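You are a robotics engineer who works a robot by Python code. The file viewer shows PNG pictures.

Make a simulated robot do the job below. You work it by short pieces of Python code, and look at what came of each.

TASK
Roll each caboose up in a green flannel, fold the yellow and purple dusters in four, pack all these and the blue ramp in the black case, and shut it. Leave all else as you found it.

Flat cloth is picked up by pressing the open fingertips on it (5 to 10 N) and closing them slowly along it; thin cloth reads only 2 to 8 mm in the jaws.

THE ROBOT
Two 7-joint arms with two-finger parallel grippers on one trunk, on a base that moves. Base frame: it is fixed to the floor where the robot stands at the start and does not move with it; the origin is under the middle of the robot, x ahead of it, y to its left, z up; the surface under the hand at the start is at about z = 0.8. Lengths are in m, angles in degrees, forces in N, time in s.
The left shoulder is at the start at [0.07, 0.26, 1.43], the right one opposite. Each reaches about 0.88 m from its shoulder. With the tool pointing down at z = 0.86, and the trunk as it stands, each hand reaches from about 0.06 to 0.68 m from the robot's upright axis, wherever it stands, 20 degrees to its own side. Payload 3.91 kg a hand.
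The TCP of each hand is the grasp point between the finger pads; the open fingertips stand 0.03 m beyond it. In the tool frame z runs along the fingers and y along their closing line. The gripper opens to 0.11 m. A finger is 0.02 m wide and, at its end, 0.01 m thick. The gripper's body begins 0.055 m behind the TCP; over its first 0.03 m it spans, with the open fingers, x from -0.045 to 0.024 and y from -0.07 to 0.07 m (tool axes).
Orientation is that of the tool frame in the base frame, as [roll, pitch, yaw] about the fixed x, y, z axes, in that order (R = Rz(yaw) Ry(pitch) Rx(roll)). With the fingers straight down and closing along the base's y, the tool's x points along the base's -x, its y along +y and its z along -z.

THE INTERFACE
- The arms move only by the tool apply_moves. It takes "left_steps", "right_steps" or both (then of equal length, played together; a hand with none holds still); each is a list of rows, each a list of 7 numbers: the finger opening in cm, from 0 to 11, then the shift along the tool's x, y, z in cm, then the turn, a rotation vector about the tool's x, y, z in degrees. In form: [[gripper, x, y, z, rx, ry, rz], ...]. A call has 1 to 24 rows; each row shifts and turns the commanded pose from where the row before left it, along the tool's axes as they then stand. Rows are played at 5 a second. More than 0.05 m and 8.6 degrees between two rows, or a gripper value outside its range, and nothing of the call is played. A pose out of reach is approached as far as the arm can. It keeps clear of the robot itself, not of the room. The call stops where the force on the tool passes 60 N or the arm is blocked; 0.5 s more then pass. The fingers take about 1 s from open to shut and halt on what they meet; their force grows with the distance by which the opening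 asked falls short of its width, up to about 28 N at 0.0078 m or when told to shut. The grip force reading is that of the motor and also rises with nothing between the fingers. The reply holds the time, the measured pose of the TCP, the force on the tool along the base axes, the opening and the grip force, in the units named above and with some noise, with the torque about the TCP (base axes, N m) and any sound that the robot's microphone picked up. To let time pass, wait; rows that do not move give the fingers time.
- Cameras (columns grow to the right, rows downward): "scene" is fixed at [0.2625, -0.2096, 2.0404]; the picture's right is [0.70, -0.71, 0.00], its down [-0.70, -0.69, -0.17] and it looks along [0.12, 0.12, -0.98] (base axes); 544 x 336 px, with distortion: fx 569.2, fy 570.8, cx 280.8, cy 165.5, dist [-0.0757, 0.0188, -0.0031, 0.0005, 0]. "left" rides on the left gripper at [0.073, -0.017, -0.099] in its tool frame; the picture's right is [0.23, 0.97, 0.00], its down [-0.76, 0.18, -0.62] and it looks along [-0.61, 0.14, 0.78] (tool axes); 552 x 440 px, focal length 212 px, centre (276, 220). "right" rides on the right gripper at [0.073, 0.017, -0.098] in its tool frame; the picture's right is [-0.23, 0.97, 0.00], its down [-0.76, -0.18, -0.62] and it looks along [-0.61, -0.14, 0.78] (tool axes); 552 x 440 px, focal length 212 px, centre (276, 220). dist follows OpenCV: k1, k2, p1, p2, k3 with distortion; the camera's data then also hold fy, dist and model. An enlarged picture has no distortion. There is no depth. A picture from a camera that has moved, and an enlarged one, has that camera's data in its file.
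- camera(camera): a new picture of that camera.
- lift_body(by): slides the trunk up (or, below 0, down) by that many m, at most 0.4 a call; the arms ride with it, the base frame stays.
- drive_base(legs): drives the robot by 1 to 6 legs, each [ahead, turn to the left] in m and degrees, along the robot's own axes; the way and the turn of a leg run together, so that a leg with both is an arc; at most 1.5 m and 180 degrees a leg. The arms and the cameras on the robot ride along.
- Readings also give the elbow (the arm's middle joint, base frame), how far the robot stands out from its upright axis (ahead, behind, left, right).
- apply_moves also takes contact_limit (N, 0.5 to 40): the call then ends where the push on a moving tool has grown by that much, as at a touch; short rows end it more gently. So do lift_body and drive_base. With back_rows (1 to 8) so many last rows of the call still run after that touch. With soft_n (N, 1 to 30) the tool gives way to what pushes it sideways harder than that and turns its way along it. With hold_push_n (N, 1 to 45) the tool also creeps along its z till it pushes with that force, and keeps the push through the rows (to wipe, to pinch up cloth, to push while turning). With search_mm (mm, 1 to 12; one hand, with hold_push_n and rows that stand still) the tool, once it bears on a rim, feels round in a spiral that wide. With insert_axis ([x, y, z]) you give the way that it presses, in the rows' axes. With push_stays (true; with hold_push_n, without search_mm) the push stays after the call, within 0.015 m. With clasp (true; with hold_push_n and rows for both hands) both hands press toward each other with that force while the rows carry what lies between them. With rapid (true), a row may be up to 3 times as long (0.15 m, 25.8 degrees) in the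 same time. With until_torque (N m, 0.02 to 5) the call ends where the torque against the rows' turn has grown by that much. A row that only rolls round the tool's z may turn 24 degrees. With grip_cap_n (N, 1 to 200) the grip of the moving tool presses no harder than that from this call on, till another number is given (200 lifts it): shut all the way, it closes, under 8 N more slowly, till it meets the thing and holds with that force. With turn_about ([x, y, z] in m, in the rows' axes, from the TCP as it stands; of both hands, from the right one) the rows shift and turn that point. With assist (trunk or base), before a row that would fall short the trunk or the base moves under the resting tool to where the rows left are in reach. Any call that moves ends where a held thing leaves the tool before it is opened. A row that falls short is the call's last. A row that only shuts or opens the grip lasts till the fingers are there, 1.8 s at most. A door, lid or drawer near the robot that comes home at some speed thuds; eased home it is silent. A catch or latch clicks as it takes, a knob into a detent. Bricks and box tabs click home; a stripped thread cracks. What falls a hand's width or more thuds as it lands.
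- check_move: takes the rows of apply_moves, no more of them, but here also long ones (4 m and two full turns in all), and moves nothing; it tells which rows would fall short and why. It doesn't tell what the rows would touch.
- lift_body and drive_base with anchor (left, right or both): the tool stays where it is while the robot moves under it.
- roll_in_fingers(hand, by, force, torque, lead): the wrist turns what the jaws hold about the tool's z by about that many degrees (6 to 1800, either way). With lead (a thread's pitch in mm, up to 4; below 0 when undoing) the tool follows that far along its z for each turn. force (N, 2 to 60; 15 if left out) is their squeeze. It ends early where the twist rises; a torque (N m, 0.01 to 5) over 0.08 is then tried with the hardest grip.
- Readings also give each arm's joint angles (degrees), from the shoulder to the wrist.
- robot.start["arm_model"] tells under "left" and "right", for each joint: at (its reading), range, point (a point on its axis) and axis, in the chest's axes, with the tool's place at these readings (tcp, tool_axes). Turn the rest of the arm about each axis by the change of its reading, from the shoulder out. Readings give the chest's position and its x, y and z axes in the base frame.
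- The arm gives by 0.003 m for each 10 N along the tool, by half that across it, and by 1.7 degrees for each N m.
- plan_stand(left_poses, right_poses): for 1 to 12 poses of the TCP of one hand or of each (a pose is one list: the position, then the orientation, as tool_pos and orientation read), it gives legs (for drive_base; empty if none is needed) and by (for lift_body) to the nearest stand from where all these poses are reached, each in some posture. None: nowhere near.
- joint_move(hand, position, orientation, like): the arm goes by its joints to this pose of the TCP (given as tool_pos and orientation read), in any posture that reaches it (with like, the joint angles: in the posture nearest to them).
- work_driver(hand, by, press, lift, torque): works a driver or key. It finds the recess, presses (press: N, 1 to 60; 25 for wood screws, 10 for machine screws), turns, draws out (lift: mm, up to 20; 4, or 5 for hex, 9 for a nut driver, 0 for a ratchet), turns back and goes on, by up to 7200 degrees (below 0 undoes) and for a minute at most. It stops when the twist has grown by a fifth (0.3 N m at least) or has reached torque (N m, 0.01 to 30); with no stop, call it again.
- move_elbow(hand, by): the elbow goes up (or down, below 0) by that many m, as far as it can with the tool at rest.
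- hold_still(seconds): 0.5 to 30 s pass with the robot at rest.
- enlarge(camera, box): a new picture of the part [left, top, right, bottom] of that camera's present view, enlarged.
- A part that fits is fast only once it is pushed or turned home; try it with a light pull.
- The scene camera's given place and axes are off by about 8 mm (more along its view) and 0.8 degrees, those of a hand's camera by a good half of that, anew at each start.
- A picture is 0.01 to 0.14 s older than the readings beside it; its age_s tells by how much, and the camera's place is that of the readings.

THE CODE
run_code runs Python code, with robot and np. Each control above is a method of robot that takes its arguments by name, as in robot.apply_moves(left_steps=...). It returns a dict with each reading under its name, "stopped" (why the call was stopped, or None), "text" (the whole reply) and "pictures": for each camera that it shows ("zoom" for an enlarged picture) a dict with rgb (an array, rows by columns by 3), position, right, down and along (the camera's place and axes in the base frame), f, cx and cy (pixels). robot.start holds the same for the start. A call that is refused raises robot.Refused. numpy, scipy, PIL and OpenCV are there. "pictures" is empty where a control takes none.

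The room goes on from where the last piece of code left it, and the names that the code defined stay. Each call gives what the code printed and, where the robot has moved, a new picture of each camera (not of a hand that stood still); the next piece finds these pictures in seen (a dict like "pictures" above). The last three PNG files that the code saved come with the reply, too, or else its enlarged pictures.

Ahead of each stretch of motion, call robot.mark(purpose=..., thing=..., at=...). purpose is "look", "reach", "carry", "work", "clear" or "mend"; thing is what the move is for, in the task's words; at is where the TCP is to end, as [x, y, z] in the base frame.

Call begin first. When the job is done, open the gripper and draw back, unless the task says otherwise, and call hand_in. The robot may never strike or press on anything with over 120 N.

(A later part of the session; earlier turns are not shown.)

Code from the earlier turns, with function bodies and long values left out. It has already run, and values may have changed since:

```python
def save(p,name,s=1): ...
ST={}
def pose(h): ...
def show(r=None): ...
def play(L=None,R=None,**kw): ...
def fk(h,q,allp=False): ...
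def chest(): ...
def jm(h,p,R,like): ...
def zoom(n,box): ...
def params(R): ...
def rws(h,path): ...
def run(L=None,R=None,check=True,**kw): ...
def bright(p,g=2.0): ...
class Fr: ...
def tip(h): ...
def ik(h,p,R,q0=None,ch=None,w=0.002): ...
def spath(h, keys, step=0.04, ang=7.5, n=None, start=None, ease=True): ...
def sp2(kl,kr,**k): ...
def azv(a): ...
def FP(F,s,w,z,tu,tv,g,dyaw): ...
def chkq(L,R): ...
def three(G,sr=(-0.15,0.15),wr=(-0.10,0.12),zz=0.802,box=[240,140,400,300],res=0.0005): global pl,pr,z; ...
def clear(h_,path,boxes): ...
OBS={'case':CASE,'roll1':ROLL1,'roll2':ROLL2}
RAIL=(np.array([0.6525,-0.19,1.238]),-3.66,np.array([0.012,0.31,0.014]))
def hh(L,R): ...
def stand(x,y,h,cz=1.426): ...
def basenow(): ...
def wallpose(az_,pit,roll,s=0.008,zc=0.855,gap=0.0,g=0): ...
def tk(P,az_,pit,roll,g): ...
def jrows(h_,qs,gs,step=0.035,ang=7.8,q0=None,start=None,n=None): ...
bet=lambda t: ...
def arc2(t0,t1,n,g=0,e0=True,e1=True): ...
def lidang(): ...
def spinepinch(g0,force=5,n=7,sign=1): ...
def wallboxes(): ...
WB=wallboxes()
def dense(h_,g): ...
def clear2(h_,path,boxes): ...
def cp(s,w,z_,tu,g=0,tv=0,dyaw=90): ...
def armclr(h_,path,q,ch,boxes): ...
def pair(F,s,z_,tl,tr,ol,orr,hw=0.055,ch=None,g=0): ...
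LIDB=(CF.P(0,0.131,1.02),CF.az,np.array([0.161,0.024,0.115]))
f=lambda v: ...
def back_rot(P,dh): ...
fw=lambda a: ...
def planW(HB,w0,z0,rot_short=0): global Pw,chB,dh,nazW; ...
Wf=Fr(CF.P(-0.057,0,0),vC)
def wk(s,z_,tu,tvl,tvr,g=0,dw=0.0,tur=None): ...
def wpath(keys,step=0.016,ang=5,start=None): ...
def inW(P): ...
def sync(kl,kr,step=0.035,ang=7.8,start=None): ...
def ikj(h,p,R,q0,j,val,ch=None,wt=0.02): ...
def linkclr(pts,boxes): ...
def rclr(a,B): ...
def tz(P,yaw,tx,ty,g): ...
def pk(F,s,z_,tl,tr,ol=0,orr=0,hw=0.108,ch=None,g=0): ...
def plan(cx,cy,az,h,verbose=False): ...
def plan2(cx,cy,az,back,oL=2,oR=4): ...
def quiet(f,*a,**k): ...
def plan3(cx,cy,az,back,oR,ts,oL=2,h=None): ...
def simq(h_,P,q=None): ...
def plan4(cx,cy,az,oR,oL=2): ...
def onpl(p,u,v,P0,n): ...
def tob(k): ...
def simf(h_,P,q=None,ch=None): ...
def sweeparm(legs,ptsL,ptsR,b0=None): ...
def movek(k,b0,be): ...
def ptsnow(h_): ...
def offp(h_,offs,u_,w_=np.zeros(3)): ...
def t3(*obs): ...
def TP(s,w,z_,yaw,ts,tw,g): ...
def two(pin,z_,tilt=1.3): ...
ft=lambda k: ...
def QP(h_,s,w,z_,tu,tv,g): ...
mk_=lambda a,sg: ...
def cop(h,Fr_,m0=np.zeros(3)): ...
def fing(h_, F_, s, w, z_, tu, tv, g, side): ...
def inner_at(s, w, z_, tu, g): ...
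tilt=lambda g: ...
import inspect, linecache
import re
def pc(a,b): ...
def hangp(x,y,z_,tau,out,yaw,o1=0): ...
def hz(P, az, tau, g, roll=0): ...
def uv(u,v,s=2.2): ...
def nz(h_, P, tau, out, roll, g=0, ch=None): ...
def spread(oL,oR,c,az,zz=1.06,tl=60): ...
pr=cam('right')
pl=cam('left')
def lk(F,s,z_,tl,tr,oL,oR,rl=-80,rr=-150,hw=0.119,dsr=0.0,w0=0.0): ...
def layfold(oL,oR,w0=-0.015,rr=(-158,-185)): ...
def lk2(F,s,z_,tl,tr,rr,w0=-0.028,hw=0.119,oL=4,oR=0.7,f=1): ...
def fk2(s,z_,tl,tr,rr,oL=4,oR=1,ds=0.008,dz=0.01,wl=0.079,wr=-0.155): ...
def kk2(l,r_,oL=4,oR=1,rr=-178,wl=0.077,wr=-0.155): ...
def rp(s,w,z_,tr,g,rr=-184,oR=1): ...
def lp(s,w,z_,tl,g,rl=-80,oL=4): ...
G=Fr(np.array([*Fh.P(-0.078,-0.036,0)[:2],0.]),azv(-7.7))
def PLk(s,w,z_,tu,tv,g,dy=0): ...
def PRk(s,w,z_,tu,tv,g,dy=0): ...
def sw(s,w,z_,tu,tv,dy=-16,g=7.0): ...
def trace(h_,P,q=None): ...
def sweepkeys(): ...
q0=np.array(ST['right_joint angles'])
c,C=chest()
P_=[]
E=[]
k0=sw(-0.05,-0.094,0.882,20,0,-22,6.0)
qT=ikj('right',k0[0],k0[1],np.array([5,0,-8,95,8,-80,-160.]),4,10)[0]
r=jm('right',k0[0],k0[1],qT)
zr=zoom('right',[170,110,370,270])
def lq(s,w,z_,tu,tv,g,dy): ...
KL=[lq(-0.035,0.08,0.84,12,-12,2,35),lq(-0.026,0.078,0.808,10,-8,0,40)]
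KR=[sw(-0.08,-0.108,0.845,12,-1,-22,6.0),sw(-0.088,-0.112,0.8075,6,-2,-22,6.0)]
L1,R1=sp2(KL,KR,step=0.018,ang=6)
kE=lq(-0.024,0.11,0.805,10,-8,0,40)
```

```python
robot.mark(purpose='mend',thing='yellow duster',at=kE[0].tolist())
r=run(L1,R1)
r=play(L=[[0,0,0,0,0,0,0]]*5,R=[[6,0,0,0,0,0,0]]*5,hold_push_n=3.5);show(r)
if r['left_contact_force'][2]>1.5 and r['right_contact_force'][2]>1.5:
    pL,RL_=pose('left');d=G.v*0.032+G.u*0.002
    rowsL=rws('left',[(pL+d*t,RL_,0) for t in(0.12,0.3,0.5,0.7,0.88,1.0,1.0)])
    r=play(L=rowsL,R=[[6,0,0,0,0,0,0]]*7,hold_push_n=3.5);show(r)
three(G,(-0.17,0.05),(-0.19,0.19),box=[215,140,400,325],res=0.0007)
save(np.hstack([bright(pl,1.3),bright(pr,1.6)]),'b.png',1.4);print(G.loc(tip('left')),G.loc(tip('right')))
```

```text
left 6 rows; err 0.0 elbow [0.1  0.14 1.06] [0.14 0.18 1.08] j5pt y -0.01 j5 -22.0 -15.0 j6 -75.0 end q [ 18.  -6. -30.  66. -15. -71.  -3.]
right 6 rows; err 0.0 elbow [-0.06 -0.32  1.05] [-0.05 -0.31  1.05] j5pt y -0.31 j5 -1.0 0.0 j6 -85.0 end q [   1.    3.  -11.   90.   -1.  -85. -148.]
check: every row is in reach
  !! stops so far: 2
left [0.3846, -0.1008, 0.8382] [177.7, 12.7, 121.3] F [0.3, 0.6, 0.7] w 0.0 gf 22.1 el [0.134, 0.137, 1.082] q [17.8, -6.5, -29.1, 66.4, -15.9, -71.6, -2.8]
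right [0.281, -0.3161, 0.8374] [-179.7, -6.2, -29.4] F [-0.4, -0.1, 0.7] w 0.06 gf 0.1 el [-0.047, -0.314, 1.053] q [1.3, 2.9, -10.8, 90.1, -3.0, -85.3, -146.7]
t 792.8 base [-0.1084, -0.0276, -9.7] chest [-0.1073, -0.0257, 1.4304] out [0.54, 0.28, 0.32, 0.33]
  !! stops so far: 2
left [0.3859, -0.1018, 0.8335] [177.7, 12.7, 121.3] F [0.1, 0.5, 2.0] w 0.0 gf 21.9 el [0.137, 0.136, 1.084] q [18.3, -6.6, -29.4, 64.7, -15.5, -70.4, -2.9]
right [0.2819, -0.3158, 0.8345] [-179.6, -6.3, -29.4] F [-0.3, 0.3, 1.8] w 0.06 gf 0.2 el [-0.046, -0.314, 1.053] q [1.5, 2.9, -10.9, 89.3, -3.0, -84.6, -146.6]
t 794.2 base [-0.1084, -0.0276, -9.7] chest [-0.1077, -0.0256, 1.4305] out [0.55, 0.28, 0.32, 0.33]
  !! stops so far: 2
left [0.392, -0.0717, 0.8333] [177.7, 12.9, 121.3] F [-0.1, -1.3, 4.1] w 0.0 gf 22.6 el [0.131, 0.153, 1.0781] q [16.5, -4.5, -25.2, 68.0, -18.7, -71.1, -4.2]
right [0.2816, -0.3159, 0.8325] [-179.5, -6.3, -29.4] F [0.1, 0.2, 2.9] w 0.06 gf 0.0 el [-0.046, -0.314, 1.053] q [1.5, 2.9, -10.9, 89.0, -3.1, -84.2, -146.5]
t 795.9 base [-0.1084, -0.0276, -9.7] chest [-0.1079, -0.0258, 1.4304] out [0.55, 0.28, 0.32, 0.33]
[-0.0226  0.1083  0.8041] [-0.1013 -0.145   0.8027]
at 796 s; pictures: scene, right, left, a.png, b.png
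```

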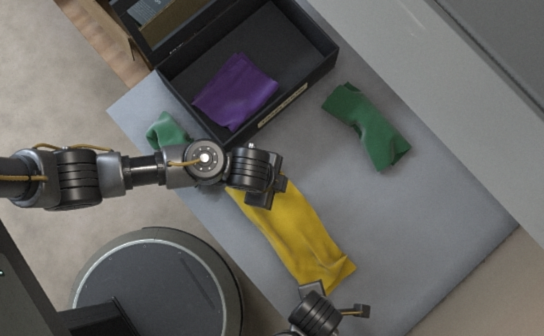

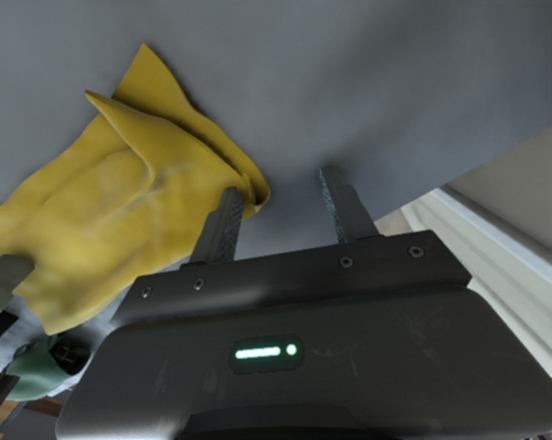

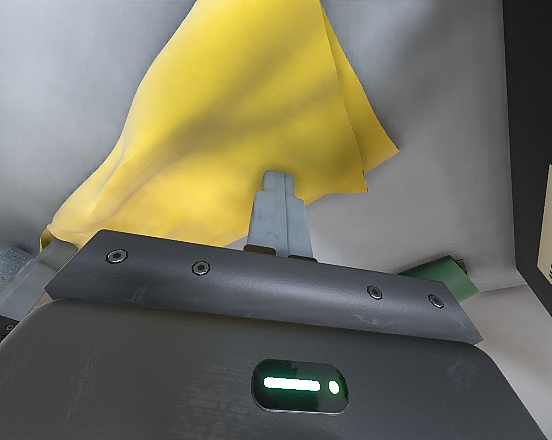

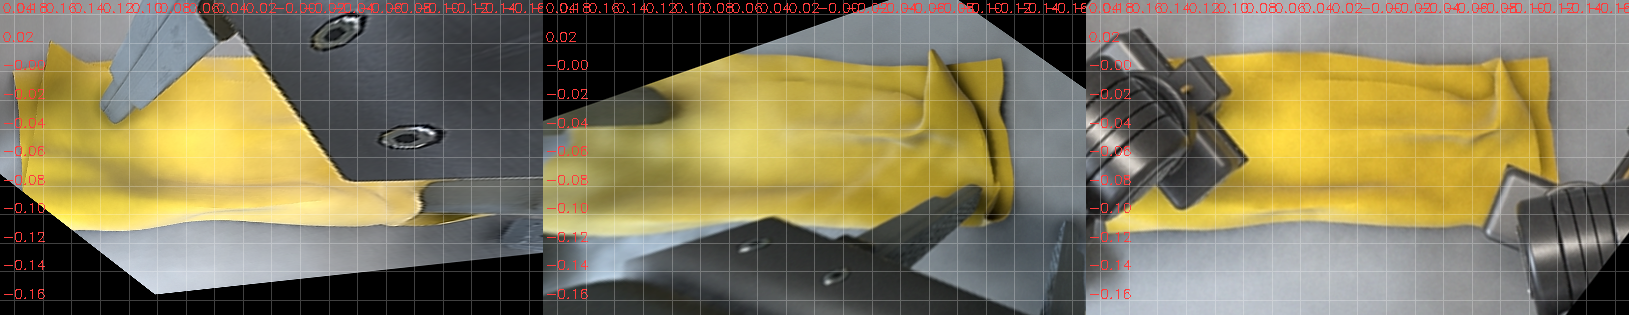

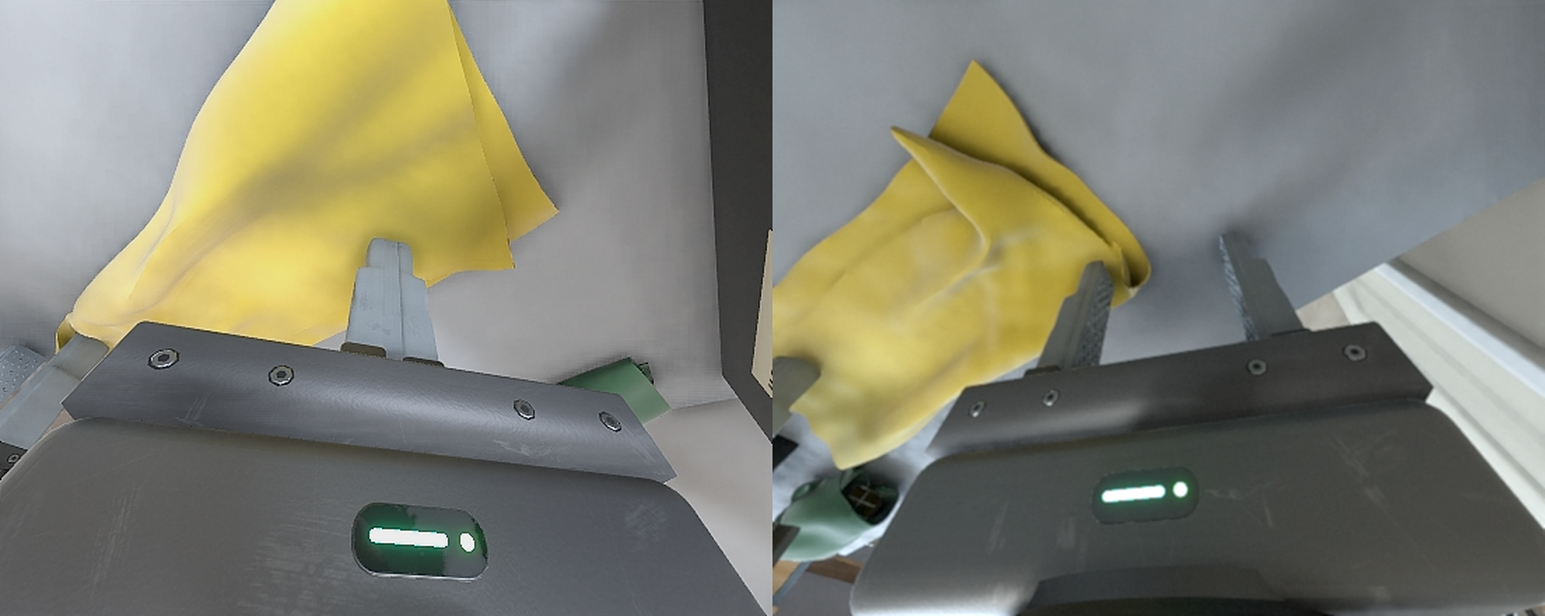

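```python
zr=zoom('right',[50,30,290,230]);save(bright(zr,1.6),'a.png',1.8)
z=zoom('scene',[300,225,370,295]);save(bright(z,1.2),'b.png',1.8)
```

```text
at 796 s; pictures: a.png, b.png
```

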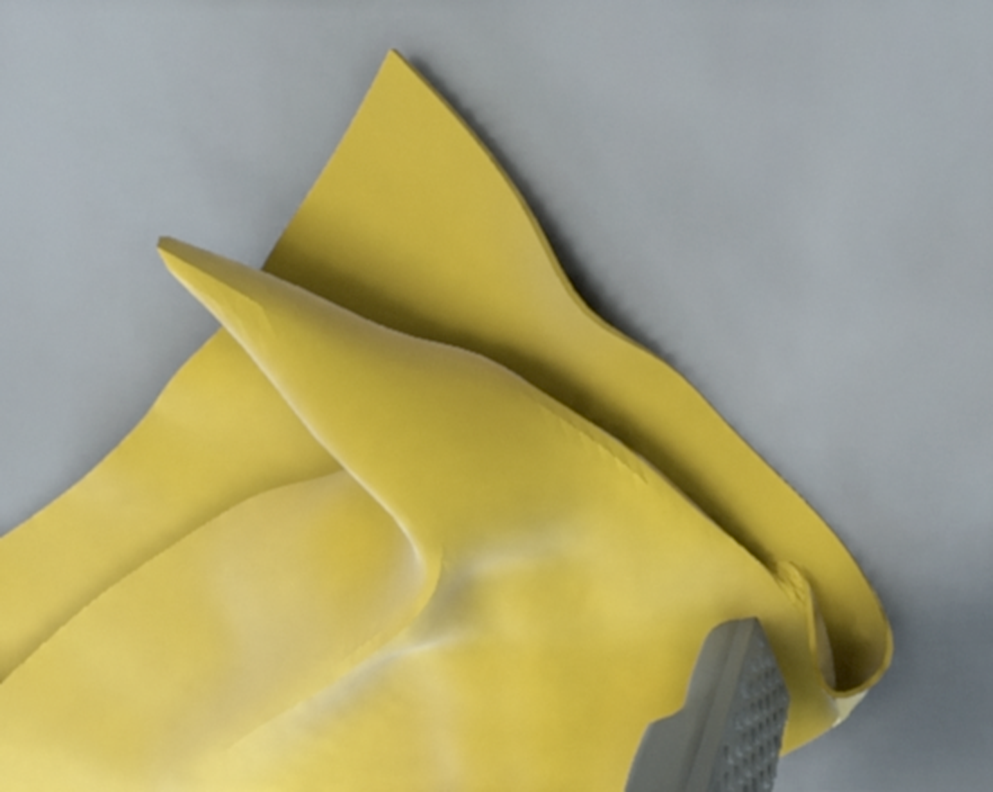

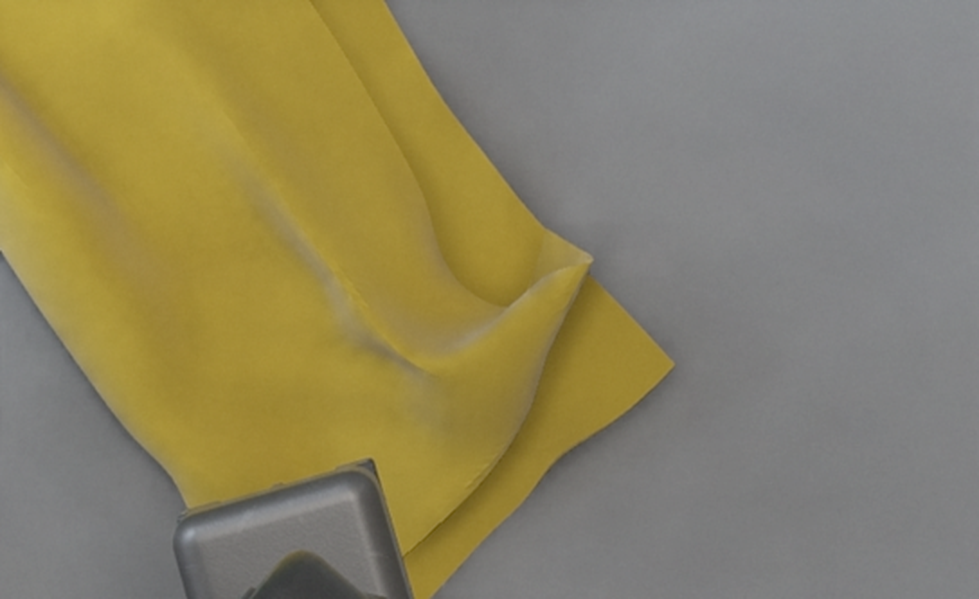

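```python
dy=-18
KS=[sw(-0.088,-0.108,0.822,6,-2,-22,6.0),sw(-0.06,-0.06,0.838,8,-2,dy,6.0),sw(-0.012,-0.042,0.822,5,-2,dy,6.0),sw(-0.002,-0.05,0.8055,4,-2,dy,6.0),sw(-0.002,-0.10,0.8055,4,-2,dy,6.0),sw(-0.006,-0.155,0.806,4,-2,dy,6.0),sw(-0.008,-0.162,0.83,6,-2,dy,6.0)]
PR=spath('right',KS,step=0.017,ang=6);trace('right',PR);simf('right',PR);o=clear('right',PR,OBS);print(hh([(*pose('left'),0)]*len(PR),PR).min())
robot.mark(purpose='mend',thing='yellow duster',at=PR[-1][0].tolist())
if o['wall']>0.025:r=run(R=PR)
zr=zoom('right',[90,70,330,270]);save(bright(zr,1.6),'b.png',1.8)
three(G,(-0.17,0.05),(-0.19,0.20),box=[215,140,400,325],res=0.0007)
```

```text
[(10, -3, -86), (10, -2, -88), (10, -2, -88), (11, -2, -88), (11, -1, -88), (10, -1, -88), (10, -1, -87), (9, -2, -86), (9, -2, -85), (9, -2, -82), (9, -3, -82), (10, -4, -82), (11, -5, -82), (12, -6, -82), (12, -7, -82), (13, -9, -82), (13, -9, -82), (13, -10, -84), (13, -10, -85)]
right 19 err 0.0 j2 margin 8.9 near sing 8.9 j4 93.0 j5 -11.0 -2.0 j6 -89.0 -82.0 wall 0.14 {'lid': 0.453, 'rail': 0.275} end [  14.    2.   -1.   78.  -11.  -86. -153.] [ 0.03 -0.33  1.07]
right {'case': (0.213, 9), 'roll1': (0.156, 11), 'roll2': (0.218, 9), 'wall': 0.036, 'minz': 0.8047}
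0.037
right 19 rows; err 0.0 elbow [-0.05 -0.33  1.05] [ 0.06 -0.3   1.08] j5pt y -0.37 j5 -11.0 -2.0 j6 -89.0 end q [  14.    2.   -1.   78.  -11.  -86. -153.]
check: every row is in reach
  !! stops so far: 2
left [0.3925, -0.0715, 0.8332] [177.7, 12.9, 121.3] F [-0.3, -0.7, 6.2] w 0.0 gf 22.2 el [0.131, 0.153, 1.0781] q [16.6, -4.5, -25.3, 67.9, -18.7, -71.0, -4.2]
right [0.3563, -0.3779, 0.8583] [179.9, -6.1, -26.0] F [-0.2, 0.2, 0.5] w 0.06 gf 0.0 el [0.032, -0.331, 1.071] q [13.8, 2.6, -1.0, 77.7, -11.8, -85.6, -151.7]
t 800.1 base [-0.1084, -0.0276, -9.7] chest [-0.108, -0.0259, 1.4308] out [0.6, 0.28, 0.32, 0.33]
at 800 s; pictures: scene, right, b.png, a.png
```

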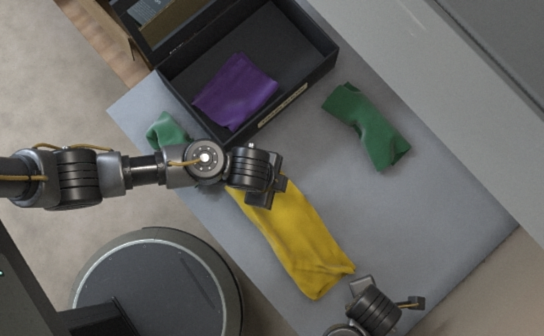

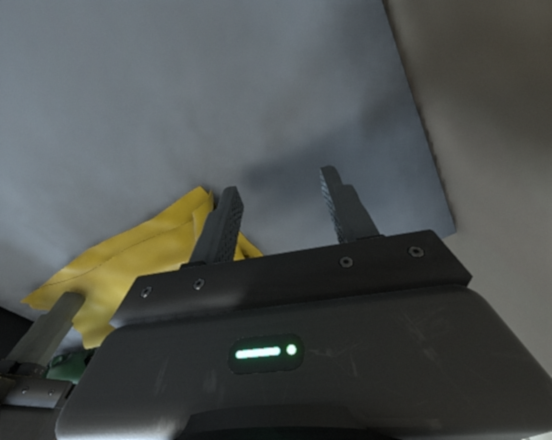

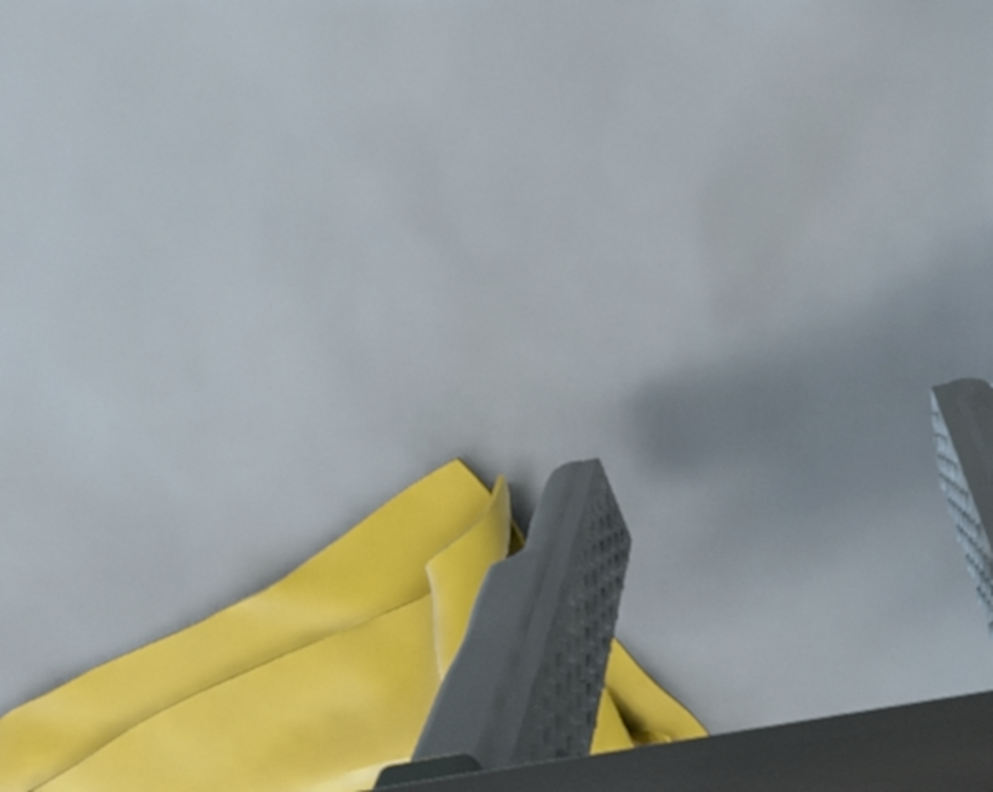

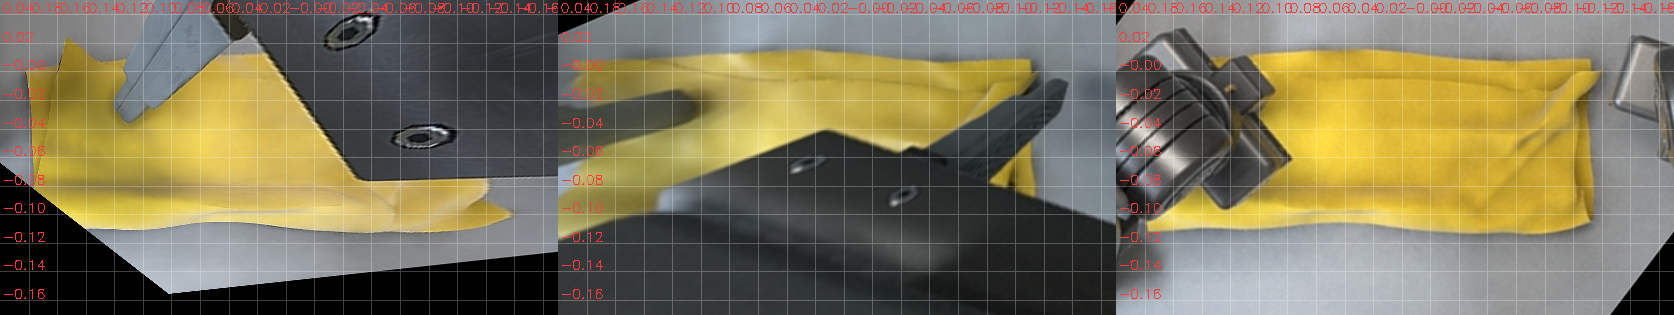

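```python
hwn=0.035;P2=Fr(np.array([*G.P(-0.0605,0.020,0)[:2],0.]),azv(G.az+90));TL,TR=-20,1
KL=[lq(-0.026,0.106,0.822,12,-9,1,42),PLk(0.05,0.005,0.842,-7,-19,5,dy=-22),PLk(0.0,hwn+0.002,0.826,0,TL,6.4)]
KR=[PRk(-0.16,-0.05,0.848,-1,-5,6.4,-15),PRk(-0.07,-0.044,0.85,-2,-4,6.4,-7),PRk(0,-hwn-0.001,0.826,0,TR-1,6.4)]
L1,R1=sync(KL,KR,step=0.028,ang=7);trace('left',L1);trace('right',R1);simf('left',L1);simf('right',R1);print(hh(L1,R1));clear('left',L1,OBS)
print(hh([PLk(0,hwn,0.806,0,TL,6.4)],[PRk(0,-hwn,0.803,0,TR,6.4)]),hh([PLk(0,hwn,0.806,0,TL,0)],[PRk(0,-hwn,0.803,0,TR,0)]))
```

```text
[(6, -18, -71), (6, -18, -72), (6, -16, -73), (6, -11, -73), (7, -5, -74), (7, 0, -74), (8, 8, -74), (8, 15, -75), (7, 22, -75), (5, 29, -75), (3, 31, -75)]
[(12, -11, -86), (11, -11, -88), (10, -11, -89), (10, -10, -89), (9, -10, -90), (9, -10, -90), (8, -10, -90), (7, -10, -90), (5, -10, -89), (4, -10, -87), (3, -10, -86)]
left 11 err 0.0 j2 margin 3.4 near sing None j4 84.0 j5 -19.0 31.0 j6 -76.0 -72.0 wall 0.599 {'lid': 0.189, 'rail': 0.291} end [ 16.  -7. -64.  73.  31. -76.  35.] [0.1  0.12 1.08]
right 11 err 0.0 j2 margin 3.2 near sing 3.2 j4 79.0 j5 -12.0 -10.0 j6 -90.0 -86.0 wall 0.145 {'lid': 0.367, 'rail': 0.25} end [  22.   -9.  -23.   63.  -11.  -86. -147.] [ 0.09 -0.25  1.1 ]
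[0.144 0.122 0.098 0.07  0.043 0.022 0.015 0.009 0.013 0.014 0.018]
left {'case': (0.037, 1), 'roll1': (0.134, 1), 'roll2': (0.056, 1), 'wall': 0.257, 'minz': 0.8059}
[0.018] [0.018]
at 800 s; pictures: none, as the robot has not moved
```

```python
TL,TR=-20,0
KR=[PRk(-0.16,-0.058,0.842,0,-7,6.4,-15),PRk(-0.07,-0.064,0.842,0,-8,6.4,-7),PRk(0,-hwn-0.004,0.822,0,TR-3,6.4)]
KL[-1]=PLk(0.0,hwn+0.003,0.824,0,TL-1,6.4)
L1,R1=sync(KL,KR,step=0.028,ang=7);trace('right',R1);d=hh(L1,R1);print(d)
robot.mark(purpose='reach',thing='yellow duster',at=PRk(0,-hwn,0.805,0,0,6.4)[0].tolist())
if d.min()>0.011:r=run(L1,R1)
three(P2,(-0.18,0.18),(-0.10,0.10),box=[215,140,400,325],res=0.0005)
```

```text
[(12, -11, -85), (11, -11, -86), (10, -11, -85), (10, -10, -85), (9, -10, -84), (9, -9, -84), (8, -9, -84), (7, -9, -84), (6, -9, -84), (5, -9, -83), (4, -9, -83)]
[0.145 0.123 0.1   0.075 0.051 0.037 0.027 0.02  0.018 0.019 0.021]
left 11 rows; err 0.0 elbow [0.09 0.13 1.06] [0.13 0.17 1.08] j5pt y -0.09 j5 -19.0 33.0 j6 -75.0 end q [ 16.  -7. -65.  72.  33. -75.  36.]
right 11 rows; err 0.0 elbow [ 0.04 -0.33  1.07] [ 0.08 -0.26  1.09] j5pt y -0.36 j5 -12.0 -9.0 j6 -86.0 end q [  21.   -8.  -25.   64.   -9.  -84. -147.]
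check: left hand would fall short: row 11 (row 11: the arm would meet the robot's body; short by 0.007 m and 2.0 degrees; another posture of the arm reaches the last pose; with assist the robot looks for a place from which the rows are in reach)
Traceback (most recent call last):
  File "code453", line 6, in <module>
    if d.min()>0.011:r=run(L1,R1)
                       ~~~^^^^^^^
  File "code17", line 61, in run
    if not ok:raise RuntimeError('not moved')
              ^^^^^^^^^^^^^^^^^^^^^^^^^^^^^^^
RuntimeError: not moved
at 800 s; pictures: scene
```

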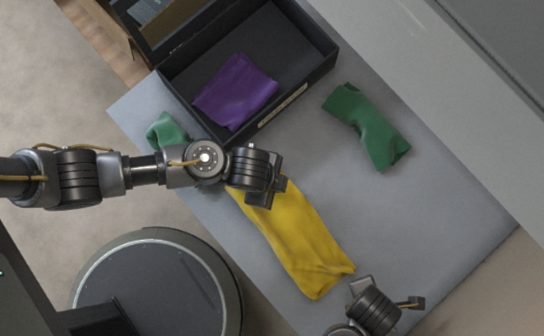

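```python
print('left alone',chkq(L1,None));print('right alone',chkq(None,R1))
def tryp(hw_,TL,TR,dyl=0,dyr=0,tul=0):
    KL_=KL[:2]+[PLk(0,hw_+0.003,0.824,tul,TL,6.4,dyl),PLk(0,hw_,0.806,tul,TL,6.4,dyl),PLk(0,hw_,0.806,tul,TL,0,dyl)]
    KR_=KR[:2]+[PRk(0,-hw_-0.004,0.822,0,TR-2,6.4,dyr),PRk(0,-hw_,0.803,0,TR,6.4,dyr),PRk(0,-hw_,0.803,0,TR,0,dyr)]
    L,R=sync(KL_,KR_,step=0.028,ang=7);print(hw_,TL,TR,dyl,dyr,len(L),hh(L,R)[-1],chkq(L,R)[:170])
for a in[(0.035,-20,0),(0.035,-14,4),(0.035,-12,8),(0.038,-14,2),(0.038,-10,6),(0.035,-26,0),(0.04,-20,0)]:tryp(*a)
```

```text
left alone every row is in reach
right alone every row is in reach
0.035 -20 0 0 0 14 0.018 left hand would fall short: row 10 (row 10: the arm would meet the robot's body; short by 0.007 m and 3.0 degrees; another posture of the arm reaches the last pose; with 
0.035 -14 4 0 0 14 0.012 left hand would fall short: row 10 (row 10: the arm would meet the robot's body; short by 0.013 m and 5.0 degrees; another posture of the arm reaches the last pose; with 
0.035 -12 8 0 0 14 0.012 left hand would fall short: row 10 (row 10: the arm would meet the robot's body; short by 0.015 m and 7.0 degrees; another posture of the arm reaches the last pose; with 
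0.038 -14 2 0 0 14 0.015 left hand would fall short: row 10 (row 10: the arm would meet the robot's body; short by 0.012 m and 5.0 degrees; another posture of the arm reaches the last pose; with 
0.038 -10 6 0 0 14 0.012 left hand would fall short: row 10 (row 10: the arm would meet the robot's body; short by 0.012 m and 6.0 degrees; another posture of the arm reaches the last pose; with 
0.035 -26 0 0 0 14 0.026 every row is in reach
0.04 -20 0 0 0 14 0.026 every row is in reach
at 800 s; pictures: scene
```

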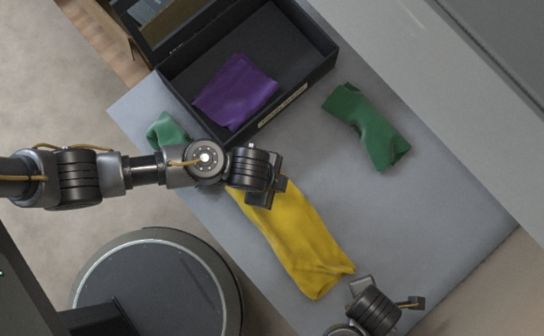

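```python
hwn=0.0355;P2=Fr(np.array([*G.P(-0.0575,0.020,0)[:2],0.]),azv(G.az+90));TL,TR=-27,0
chB=stand(0.05,-0.03,21,1.43)
def wk2(s,z_,tul,tur,tvl,tvr,g=0,dw=-0.008):
    return FP(Wf,s,hwn+dw,z_,tul,tvl,g,-90),FP(Wf,s,-hwn+dw,z_,tur,tvr,g,90)
for nm,k in[('carry',wk2(0.0,1.05,14,31,-48,-22)),('carry',wk2(0.0,1.05,8,34,-45,-22)),('touch',wk2(0.075,0.94,22,33,-34,-8)),('mid',wk2(0.02,0.885,14,26,-29,-3)),('end',wk2(-0.036,0.835,0,15,-26,0)),('end',wk2(-0.036,0.835,0,12,-22,5))]:
    ql=ik('left',k[0][0],k[0][1],[0,5,-40,100,10,-70,30],ch=chB);qr=ik('right',k[1][0],k[1][1],[20,-5,-20,80,-10,-80,-120],ch=chB)
    print(nm,hh([k[0]],[k[1]]),ql[0].round(),round(ql[1],4),linkclr(ql[3],{'lid':LIDB}),qr[0].round(),round(qr[1],4),linkclr(qr[3],{'rail':RAIL}));clear2('left',[k[0]],WB);clear2('right',[k[1]],WB)
```

```text
carry [0.011] [ -2. -13. -50. 124.  84. -54. -83.] 0.0007 {'lid': 0.116} [  12.   -3.  -32.  115.   -8.  -90. -108.] 0.0 {'rail': 0.161}
left {'near': (0.148, 1), 'far': (0.275, 1), 'front': (0.166, 1), 'back': (0.168, 1), 'lid': (0.055, 1), 'minz': 1.0405}
right {'near': (0.174, 1), 'far': (0.212, 1), 'front': (0.161, 1), 'back': (0.174, 1), 'lid': (0.085, 1), 'minz': 1.0425}
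carry [0.007] [ 33.  21. -72. 127. -23. -92.  72.] 0.0 {'lid': 0.063} [   9.   -4.  -30.  116.   -7.  -86. -111.] 0.0 {'rail': 0.161}
left {'near': (0.148, 1), 'far': (0.275, 1), 'front': (0.167, 1), 'back': (0.168, 1), 'lid': (0.05, 1), 'minz': 1.0415}
right {'near': (0.169, 1), 'far': (0.212, 1), 'front': (0.156, 1), 'back': (0.174, 1), 'lid': (0.09, 1), 'minz': 1.0423}
touch [0.021] [ 41.  24. -93. 110.   5. -88.  55.] 0.0 {'lid': 0.031} [ 16. -11. -19.  84. -36. -70. -95.] 0.0 {'rail': 0.137}
left {'near': (0.06, 1), 'far': (0.232, 1), 'front': (0.112, 1), 'back': (0.038, 1), 'lid': (-0.006, 1), 'minz': 0.9316}
right {'near': (0.104, 1), 'far': (0.15, 1), 'front': (0.1, 1), 'back': (0.043, 1), 'lid': (0.022, 1), 'minz': 0.9344}
mid [0.022] [ 27.  17. -81.  99.  19. -81.  35.] 0.0 {'lid': 0.065} [  14.  -10.  -11.   80.  -42.  -73. -100.] 0.0 {'rail': 0.146}
left {'near': (0.023, 1), 'far': (0.229, 1), 'front': (0.048, 1), 'back': (0.065, 1), 'lid': (0.04, 1), 'minz': 0.8781}
right {'near': (0.094, 1), 'far': (0.106, 1), 'front': (0.034, 1), 'back': (0.079, 1), 'lid': (0.066, 1), 'minz': 0.881}
end [0.023] [  8.   6. -54.  90.   9. -68.  22.] 0.0 {'lid': 0.084} [  12.  -10.  -10.   76.  -27.  -80. -117.] 0.0 {'rail': 0.165}
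left {'near': (0.007, 1), 'far': (0.229, 1), 'front': (-0.0, 1), 'back': (0.072, 1), 'lid': (0.079, 1), 'minz': 0.8304}
right {'near': (0.096, 1), 'far': (0.08, 1), 'front': (-0.001, 1), 'back': (0.101, 1), 'lid': (0.103, 1), 'minz': 0.8329}
end [0.024] [  8.   3. -50.  89.   4. -72.  22.] 0.0 {'lid': 0.079} [  17.  -11.   -6.   69.  -38.  -84. -110.] 0.0 {'rail': 0.152}
left {'near': (0.014, 1), 'far': (0.228, 1), 'front': (-0.0, 1), 'back': (0.072, 1), 'lid': (0.079, 1), 'minz': 0.8311}
right {'near': (0.104, 1), 'far': (0.069, 1), 'front': (-0.002, 1), 'back': (0.094, 1), 'lid': (0.098, 1), 'minz': 0.8324}
at 800 s; pictures: none, as the robot has not moved
```

```python
def hhrel(tul,tur,tvl,tvr,g=0):
    k=wk2(0,1,tul,tur,tvl,tvr,g);return float(hh([k[0]],[k[1]])[0])
for tul,tur in((0,0),(0,15),(0,30),(-10,25),(10,25),(20,30),(-15,15)):
    o=[]
    for tvr in(5,-5,-15,-25):
        for d in range(14,44,2):
            if hhrel(tul,tur,tvr-d,tvr)>=0.0265:o.append((tvr,tvr-d));break
    print(tul,tur,o)
for st_ in((0.05,-0.03,21),(0.05,-0.05,32),(0.06,-0.07,42)):
    chB=stand(*st_,1.43);print('stand',st_)
    for k in[wk2(0.0,1.025,0,20,-46,-15),wk2(0.0,1.025,0,28,-50,-18),wk2(0.06,0.94,10,22,-36,-8),wk2(-0.028,0.845,0,8,-24,3)]:
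        o=[]
        for h_,kk_,q0,j5s in(('left',k[0],[0,5,-40,100,10,-70,30],(-20,0,20,40)),('right',k[1],[20,-5,-20,80,-10,-80,-120],(-40,-20,0,20))):
            best=None
            for j5 in j5s:
                q,e,pts=ikj(h_,kk_[0],kk_[1],np.array(q0,float),4,j5,ch=chB);m=q[1]+7+0.23*max(q[0],0)
                if e<0.001 and m>-1 and (best is None or pts[3][2]<best[1]):best=(q.round(),pts[3][2].round(3),round(m,1))
            o.append(best)
        print('  ',hh([k[0]],[k[1]]),o)
```

```text
0 0 [(5, -25), (-5, -33), (-15, -45), (-25, -57)]
0 15 [(5, -25), (-5, -35), (-15, -47), (-25, -61)]
0 30 [(5, -23), (-5, -35), (-15, -49), (-25, -63)]
-10 25 [(5, -25), (-5, -35), (-15, -49), (-25, -63)]
10 25 [(5, -25), (-5, -35), (-15, -47), (-25, -61)]
20 30 [(5, -25), (-5, -35), (-15, -47), (-25, -61)]
-15 15 [(5, -23), (-5, -35), (-15, -49), (-25, -63)]
stand (0.05, -0.03, 21)
   [0.025] [None, (array([  15.,   -7.,  -32.,  107.,   -0.,  -99., -120.]), np.float64(1.077), np.float64(3.6))]
   [0.023] [(array([ -9.,  -5., -39., 124.,  40., -64., -36.]), np.float64(1.056), np.float64(1.6)), (array([  10.,   -6.,  -30.,  111.,   -0.,  -90., -121.]), np.float64(1.066), np.float64(3.2))]
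   [0.024] [(array([ 16.,  19., -67., 111.,  40., -76.,   2.]), np.float64(1.081), np.float64(30.1)), (array([ 20., -11., -22.,  82., -40., -81., -89.]), np.float64(1.094), np.float64(0.3))]
   [0.025] [(array([  3.,  -1., -45.,  92.,  20., -71.,   0.]), np.float64(1.054), np.float64(7.0)), (array([  17.,  -12.,  -13.,   71.,  -20.,  -88., -120.]), np.float64(1.086), np.float64(-1.0))]
stand (0.05, -0.05, 32)
   [0.025] [(array([  6.,   3., -50., 118.,  20., -74.,  -5.]), np.float64(1.055), np.float64(11.3)), (array([  13.,   -1.,  -26.,  114.,   -0., -102., -115.]), np.float64(1.068), np.float64(8.6))]
   [0.023] [(array([  6.,   6., -52., 118.,  18., -68.,   0.]), np.float64(1.055), np.float64(14.5)), (array([   8.,    0.,  -25.,  117.,   -0.,  -92., -114.]), np.float64(1.059), np.float64(9.0))]
   [0.024] [(array([ 11.,   7., -52., 104.,  20., -72.,  -4.]), np.float64(1.062), np.float64(17.0)), (array([  13.,  -11.,  -18.,   93.,   -0.,  -85., -124.]), np.float64(1.076), np.float64(-0.6))]
   [0.025] [(array([ 10.,  -2., -49.,  85.,  -0., -69.,  15.]), np.float64(1.062), np.float64(6.9)), (array([  12.,  -10.,   -8.,   81.,   -0.,  -90., -135.]), np.float64(1.071), np.float64(-0.0))]
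stand (0.06, -0.07, 42)
   [0.025] [(array([ 10.,   1., -45., 112., -20., -72.,  24.]), np.float64(1.061), np.float64(9.9)), (array([   7.,   -4.,  -10.,  120.,  -20., -104., -103.]), np.float64(1.06), np.float64(4.1))]
   [0.023] [(array([ 31.,  14., -73., 113., -13., -64.,  52.]), np.float64(1.115), np.float64(28.3)), (array([  3.,  -1., -12., 123., -20., -94., -98.]), np.float64(1.054), np.float64(7.1))]
   [0.024] [(array([  5.,  -7., -41.,  98.,  20., -68., -30.]), np.float64(1.061), np.float64(0.7)), (array([   9.,   -6.,  -13.,  100.,   -0.,  -87., -119.]), np.float64(1.064), np.float64(2.7))]
   [0.025] [(array([ 10.,  -9., -48.,  79.,  -0., -68.,   3.]), np.float64(1.068), np.float64(0.4)), (array([   7.,   -8.,   -1.,   89.,   -0.,  -92., -133.]), np.float64(1.061), np.float64(0.7))]
at 800 s; pictures: none, as the robot has not moved
```

```python
TL,TR=-28,0
KL=[lq(-0.026,0.106,0.822,13,-9,1,42),PLk(0.05,0.008,0.842,-7,-23,5,dy=-22),PLk(0.0,hwn+0.003,0.824,0,TL-1,6.4)]
KR=[PRk(-0.16,-0.058,0.842,0,-7,6.4,-15),PRk(-0.07,-0.064,0.842,0,-8,6.4,-7),PRk(0,-hwn-0.005,0.82,0,TR-2.5,6.4)]
L1,R1=sync(KL,KR,step=0.028,ang=7);trace('left',L1);trace('right',R1);d=hh(L1,R1);print(d)
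robot.mark(purpose='reach',thing='yellow duster',at=PRk(0,-hwn,0.805,0,0,6.4)[0].tolist())
r=run(L1,R1)
three(P2,(-0.18,0.18),(-0.10,0.10),box=[215,140,400,325],res=0.0005)
save(np.hstack([bright(pl,1.3),bright(pr,1.6)]),'b.png',1.4)
```

```text
[(6, -18, -71), (7, -17, -72), (7, -15, -72), (8, -10, -72), (8, -3, -72), (9, 5, -71), (10, 14, -71), (11, 24, -71), (9, 33, -70), (6, 41, -69), (4, 44, -68)]
[(12, -11, -85), (11, -11, -86), (10, -11, -85), (10, -10, -85), (10, -10, -84), (9, -9, -84), (9, -9, -83), (7, -9, -84), (6, -9, -84), (5, -9, -83), (4, -9, -83)]
[0.145 0.123 0.102 0.077 0.056 0.045 0.034 0.028 0.027 0.03  0.033]
left 11 rows; err 0.0 elbow [0.09 0.13 1.06] [0.13 0.18 1.08] j5pt y -0.09 j5 -18.0 45.0 j6 -72.0 end q [ 15.  -7. -73.  71.  45. -68.  32.]
right 11 rows; err 0.0 elbow [ 0.04 -0.33  1.07] [ 0.09 -0.26  1.1 ] j5pt y -0.36 j5 -12.0 -9.0 j6 -86.0 end q [  22.   -8.  -25.   62.   -9.  -83. -147.]
check: every row is in reach
  !! stops so far: 2
left [0.297, -0.1519, 0.8474] [179.6, 29.0, 172.4] F [0.3, 0.5, 0.2] w 0.0648 gf 0.0 el [0.103, 0.128, 1.075] q [15.8, -6.5, -73.5, 70.2, 44.2, -68.4, 33.4]
right [0.3898, -0.1643, 0.85] [179.7, -2.3, -7.8] F [-0.2, 0.0, 0.4] w 0.0641 gf 0.0 el [0.094, -0.26, 1.097] q [22.5, -7.8, -24.9, 61.7, -13.3, -83.1, -143.0]
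t 802.9 base [-0.1084, -0.0276, -9.7] chest [-0.1073, -0.0259, 1.4308] out [0.61, 0.28, 0.32, 0.32]
at 803 s; pictures: scene, right, left, a.png, b.png
```

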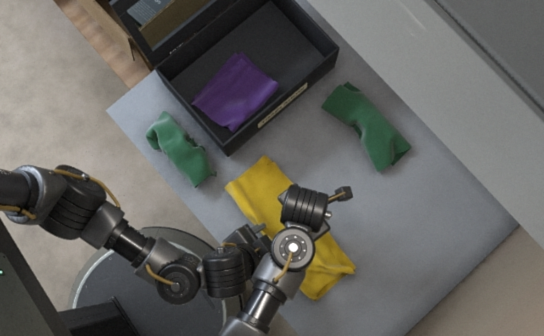

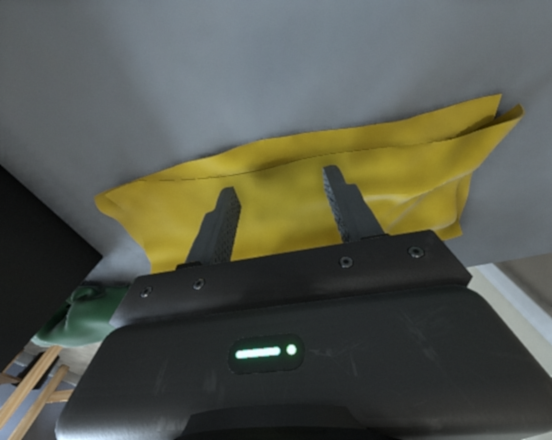

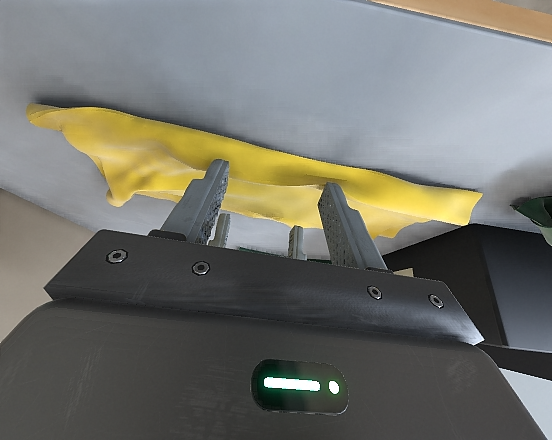

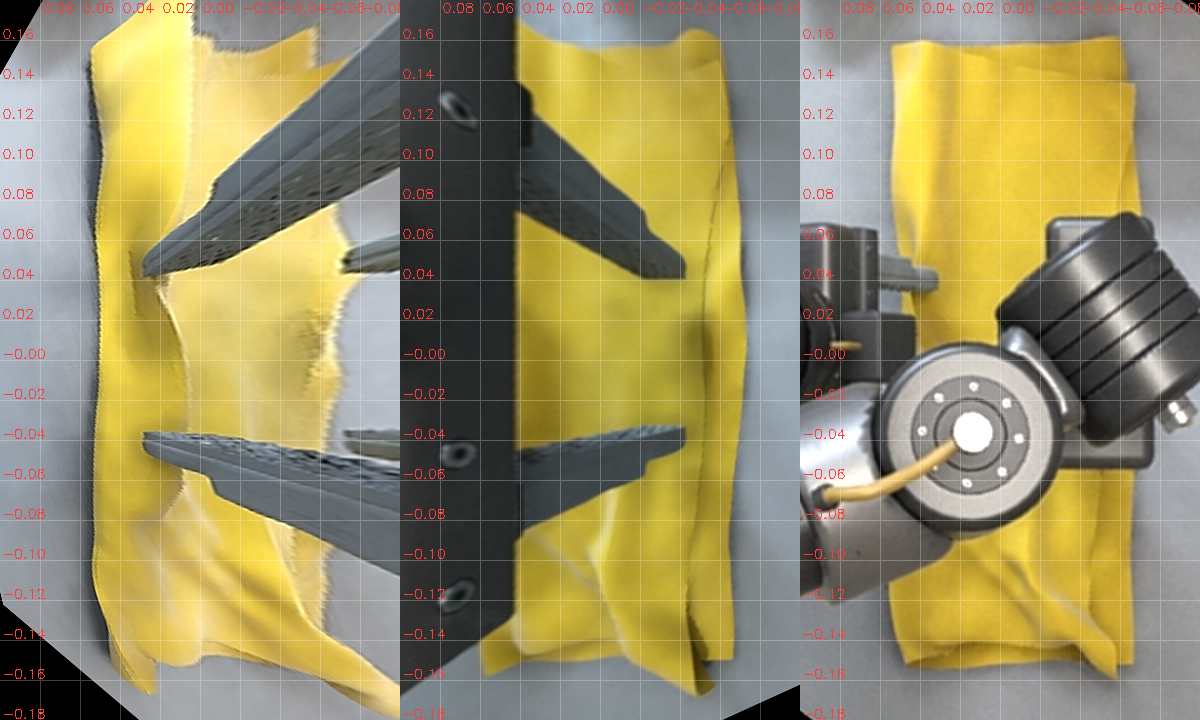

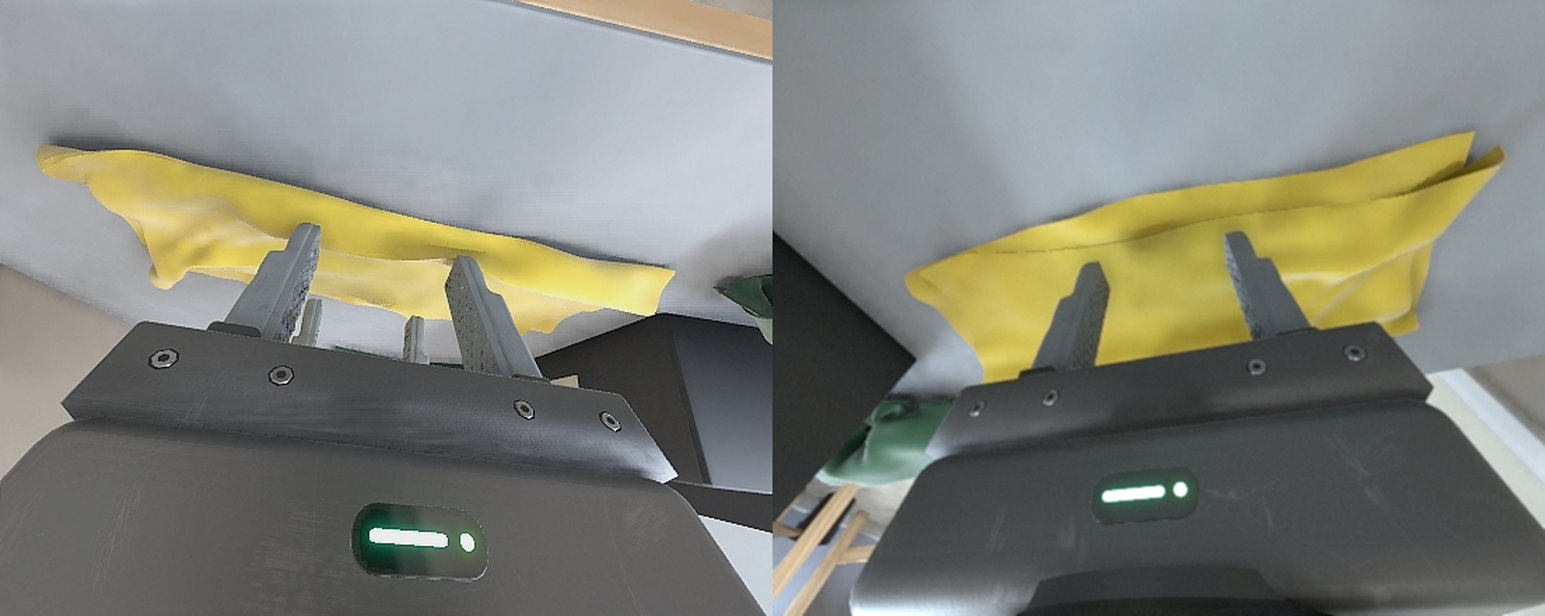

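```python
L,R=sp2([PLk(0.0,0.0385,0.8085,0,TL,6.4)],[PRk(0.0,-0.0335,0.8065,0,TR,6.4)],step=0.012);print(hh(L,R))
r=run(L,R)
robot.mark(purpose='work',thing='yellow duster',at=pose('right')[0].tolist())
r=play(L=[[6.4,0,0,0,0,0,0]]*4,R=[[6.4,0,0,0,0,0,0]]*4,hold_push_n=7);show(r);cop('left',P2);cop('right',P2)
```

```text
[0.033 0.03 ]
left 2 rows; err 0.0 elbow [0.1  0.12 1.07] [0.1  0.13 1.07] j5pt y -0.09 j5 40.0 42.0 j6 -67.0 end q [ 15.  -7. -70.  68.  40. -66.  34.]
right 2 rows; err 0.0 elbow [ 0.1  -0.26  1.1 ] [ 0.1  -0.26  1.1 ] j5pt y -0.2 j5 -14.0 -13.0 j6 -83.0 end q [  23.   -8.  -24.   58.  -14.  -82. -144.]
check: every row is in reach
  !! stops so far: 2
left [0.298, -0.1524, 0.8348] [-179.9, 28.0, 172.2] F [0.7, 0.6, 0.8] w 0.0648 gf 0.0 el [0.101, 0.128, 1.074] q [15.4, -6.6, -71.4, 68.2, 38.6, -66.6, 36.9]
right [0.3828, -0.164, 0.8364] [-179.7, -0.4, -7.8] F [0.0, 0.2, 0.4] w 0.0641 gf 0.0 el [0.095, -0.258, 1.098] q [22.6, -8.3, -23.6, 58.7, -13.8, -81.8, -143.6]
t 804.0 base [-0.1084, -0.0276, -9.7] chest [-0.1072, -0.0257, 1.4308] out [0.61, 0.28, 0.32, 0.32]
  !! stops so far: 2
left [0.3, -0.1535, 0.8325] [-179.5, 28.0, 172.4] F [0.5, 0.5, 6.6] w 0.0617 gf 0.1 el [0.1, 0.126, 1.075] q [15.2, -6.9, -70.1, 67.3, 37.3, -65.5, 37.1]
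right [0.3832, -0.1637, 0.8318] [-179.9, -0.6, -7.8] F [-1.5, -1.1, 6.8] w 0.0641 gf 0.1 el [0.098, -0.258, 1.099] q [23.1, -8.3, -24.2, 56.8, -13.5, -80.5, -143.4]
t 805.3 base [-0.1084, -0.0276, -9.7] chest [-0.1088, -0.0254, 1.4309] out [0.61, 0.28, 0.32, 0.32]
left F [0.5 0.5 6.6] cop s -0.0354 [array([-0.0367,  0.0365,  0.8063]), array([0.035 , 0.0363, 0.8057])]
right F [-1.5 -1.1  6.8] cop s -0.0115 [array([ 0.0375, -0.0337,  0.8019]), array([-0.0366, -0.0336,  0.8017])]
at 805 s; pictures: scene, right, left
```

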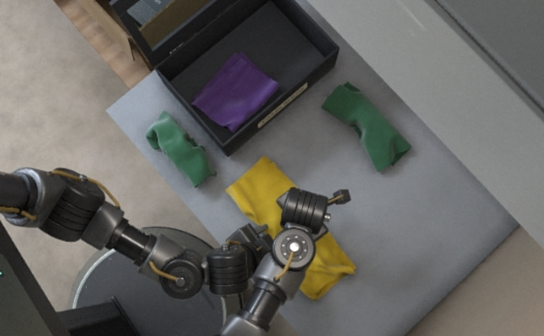

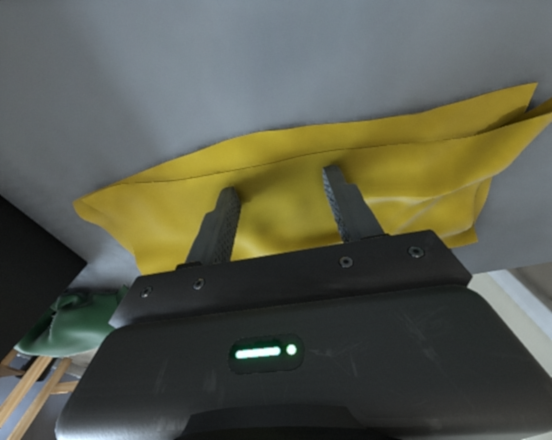

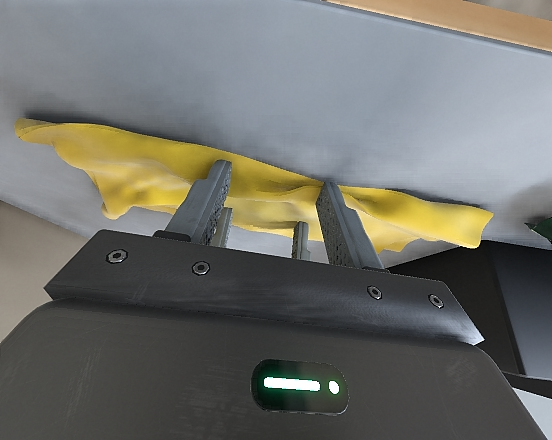

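```python
zl=zoom('left',[170,120,400,260]);save(np.ascontiguousarray(np.rot90(bright(zl,1.2),2)),'a.png',2)
print(ST['left_moment'],ST['right_moment'],pose('left')[1].round(2))
```

```text
[-0.21, 0.09, -0.02] [-0.12, -0.02, -0.02] [[-0.88  0.14  0.46]
 [ 0.12  0.99 -0.07]
 [-0.47 -0.01 -0.88]]
at 805 s; pictures: a.png
```

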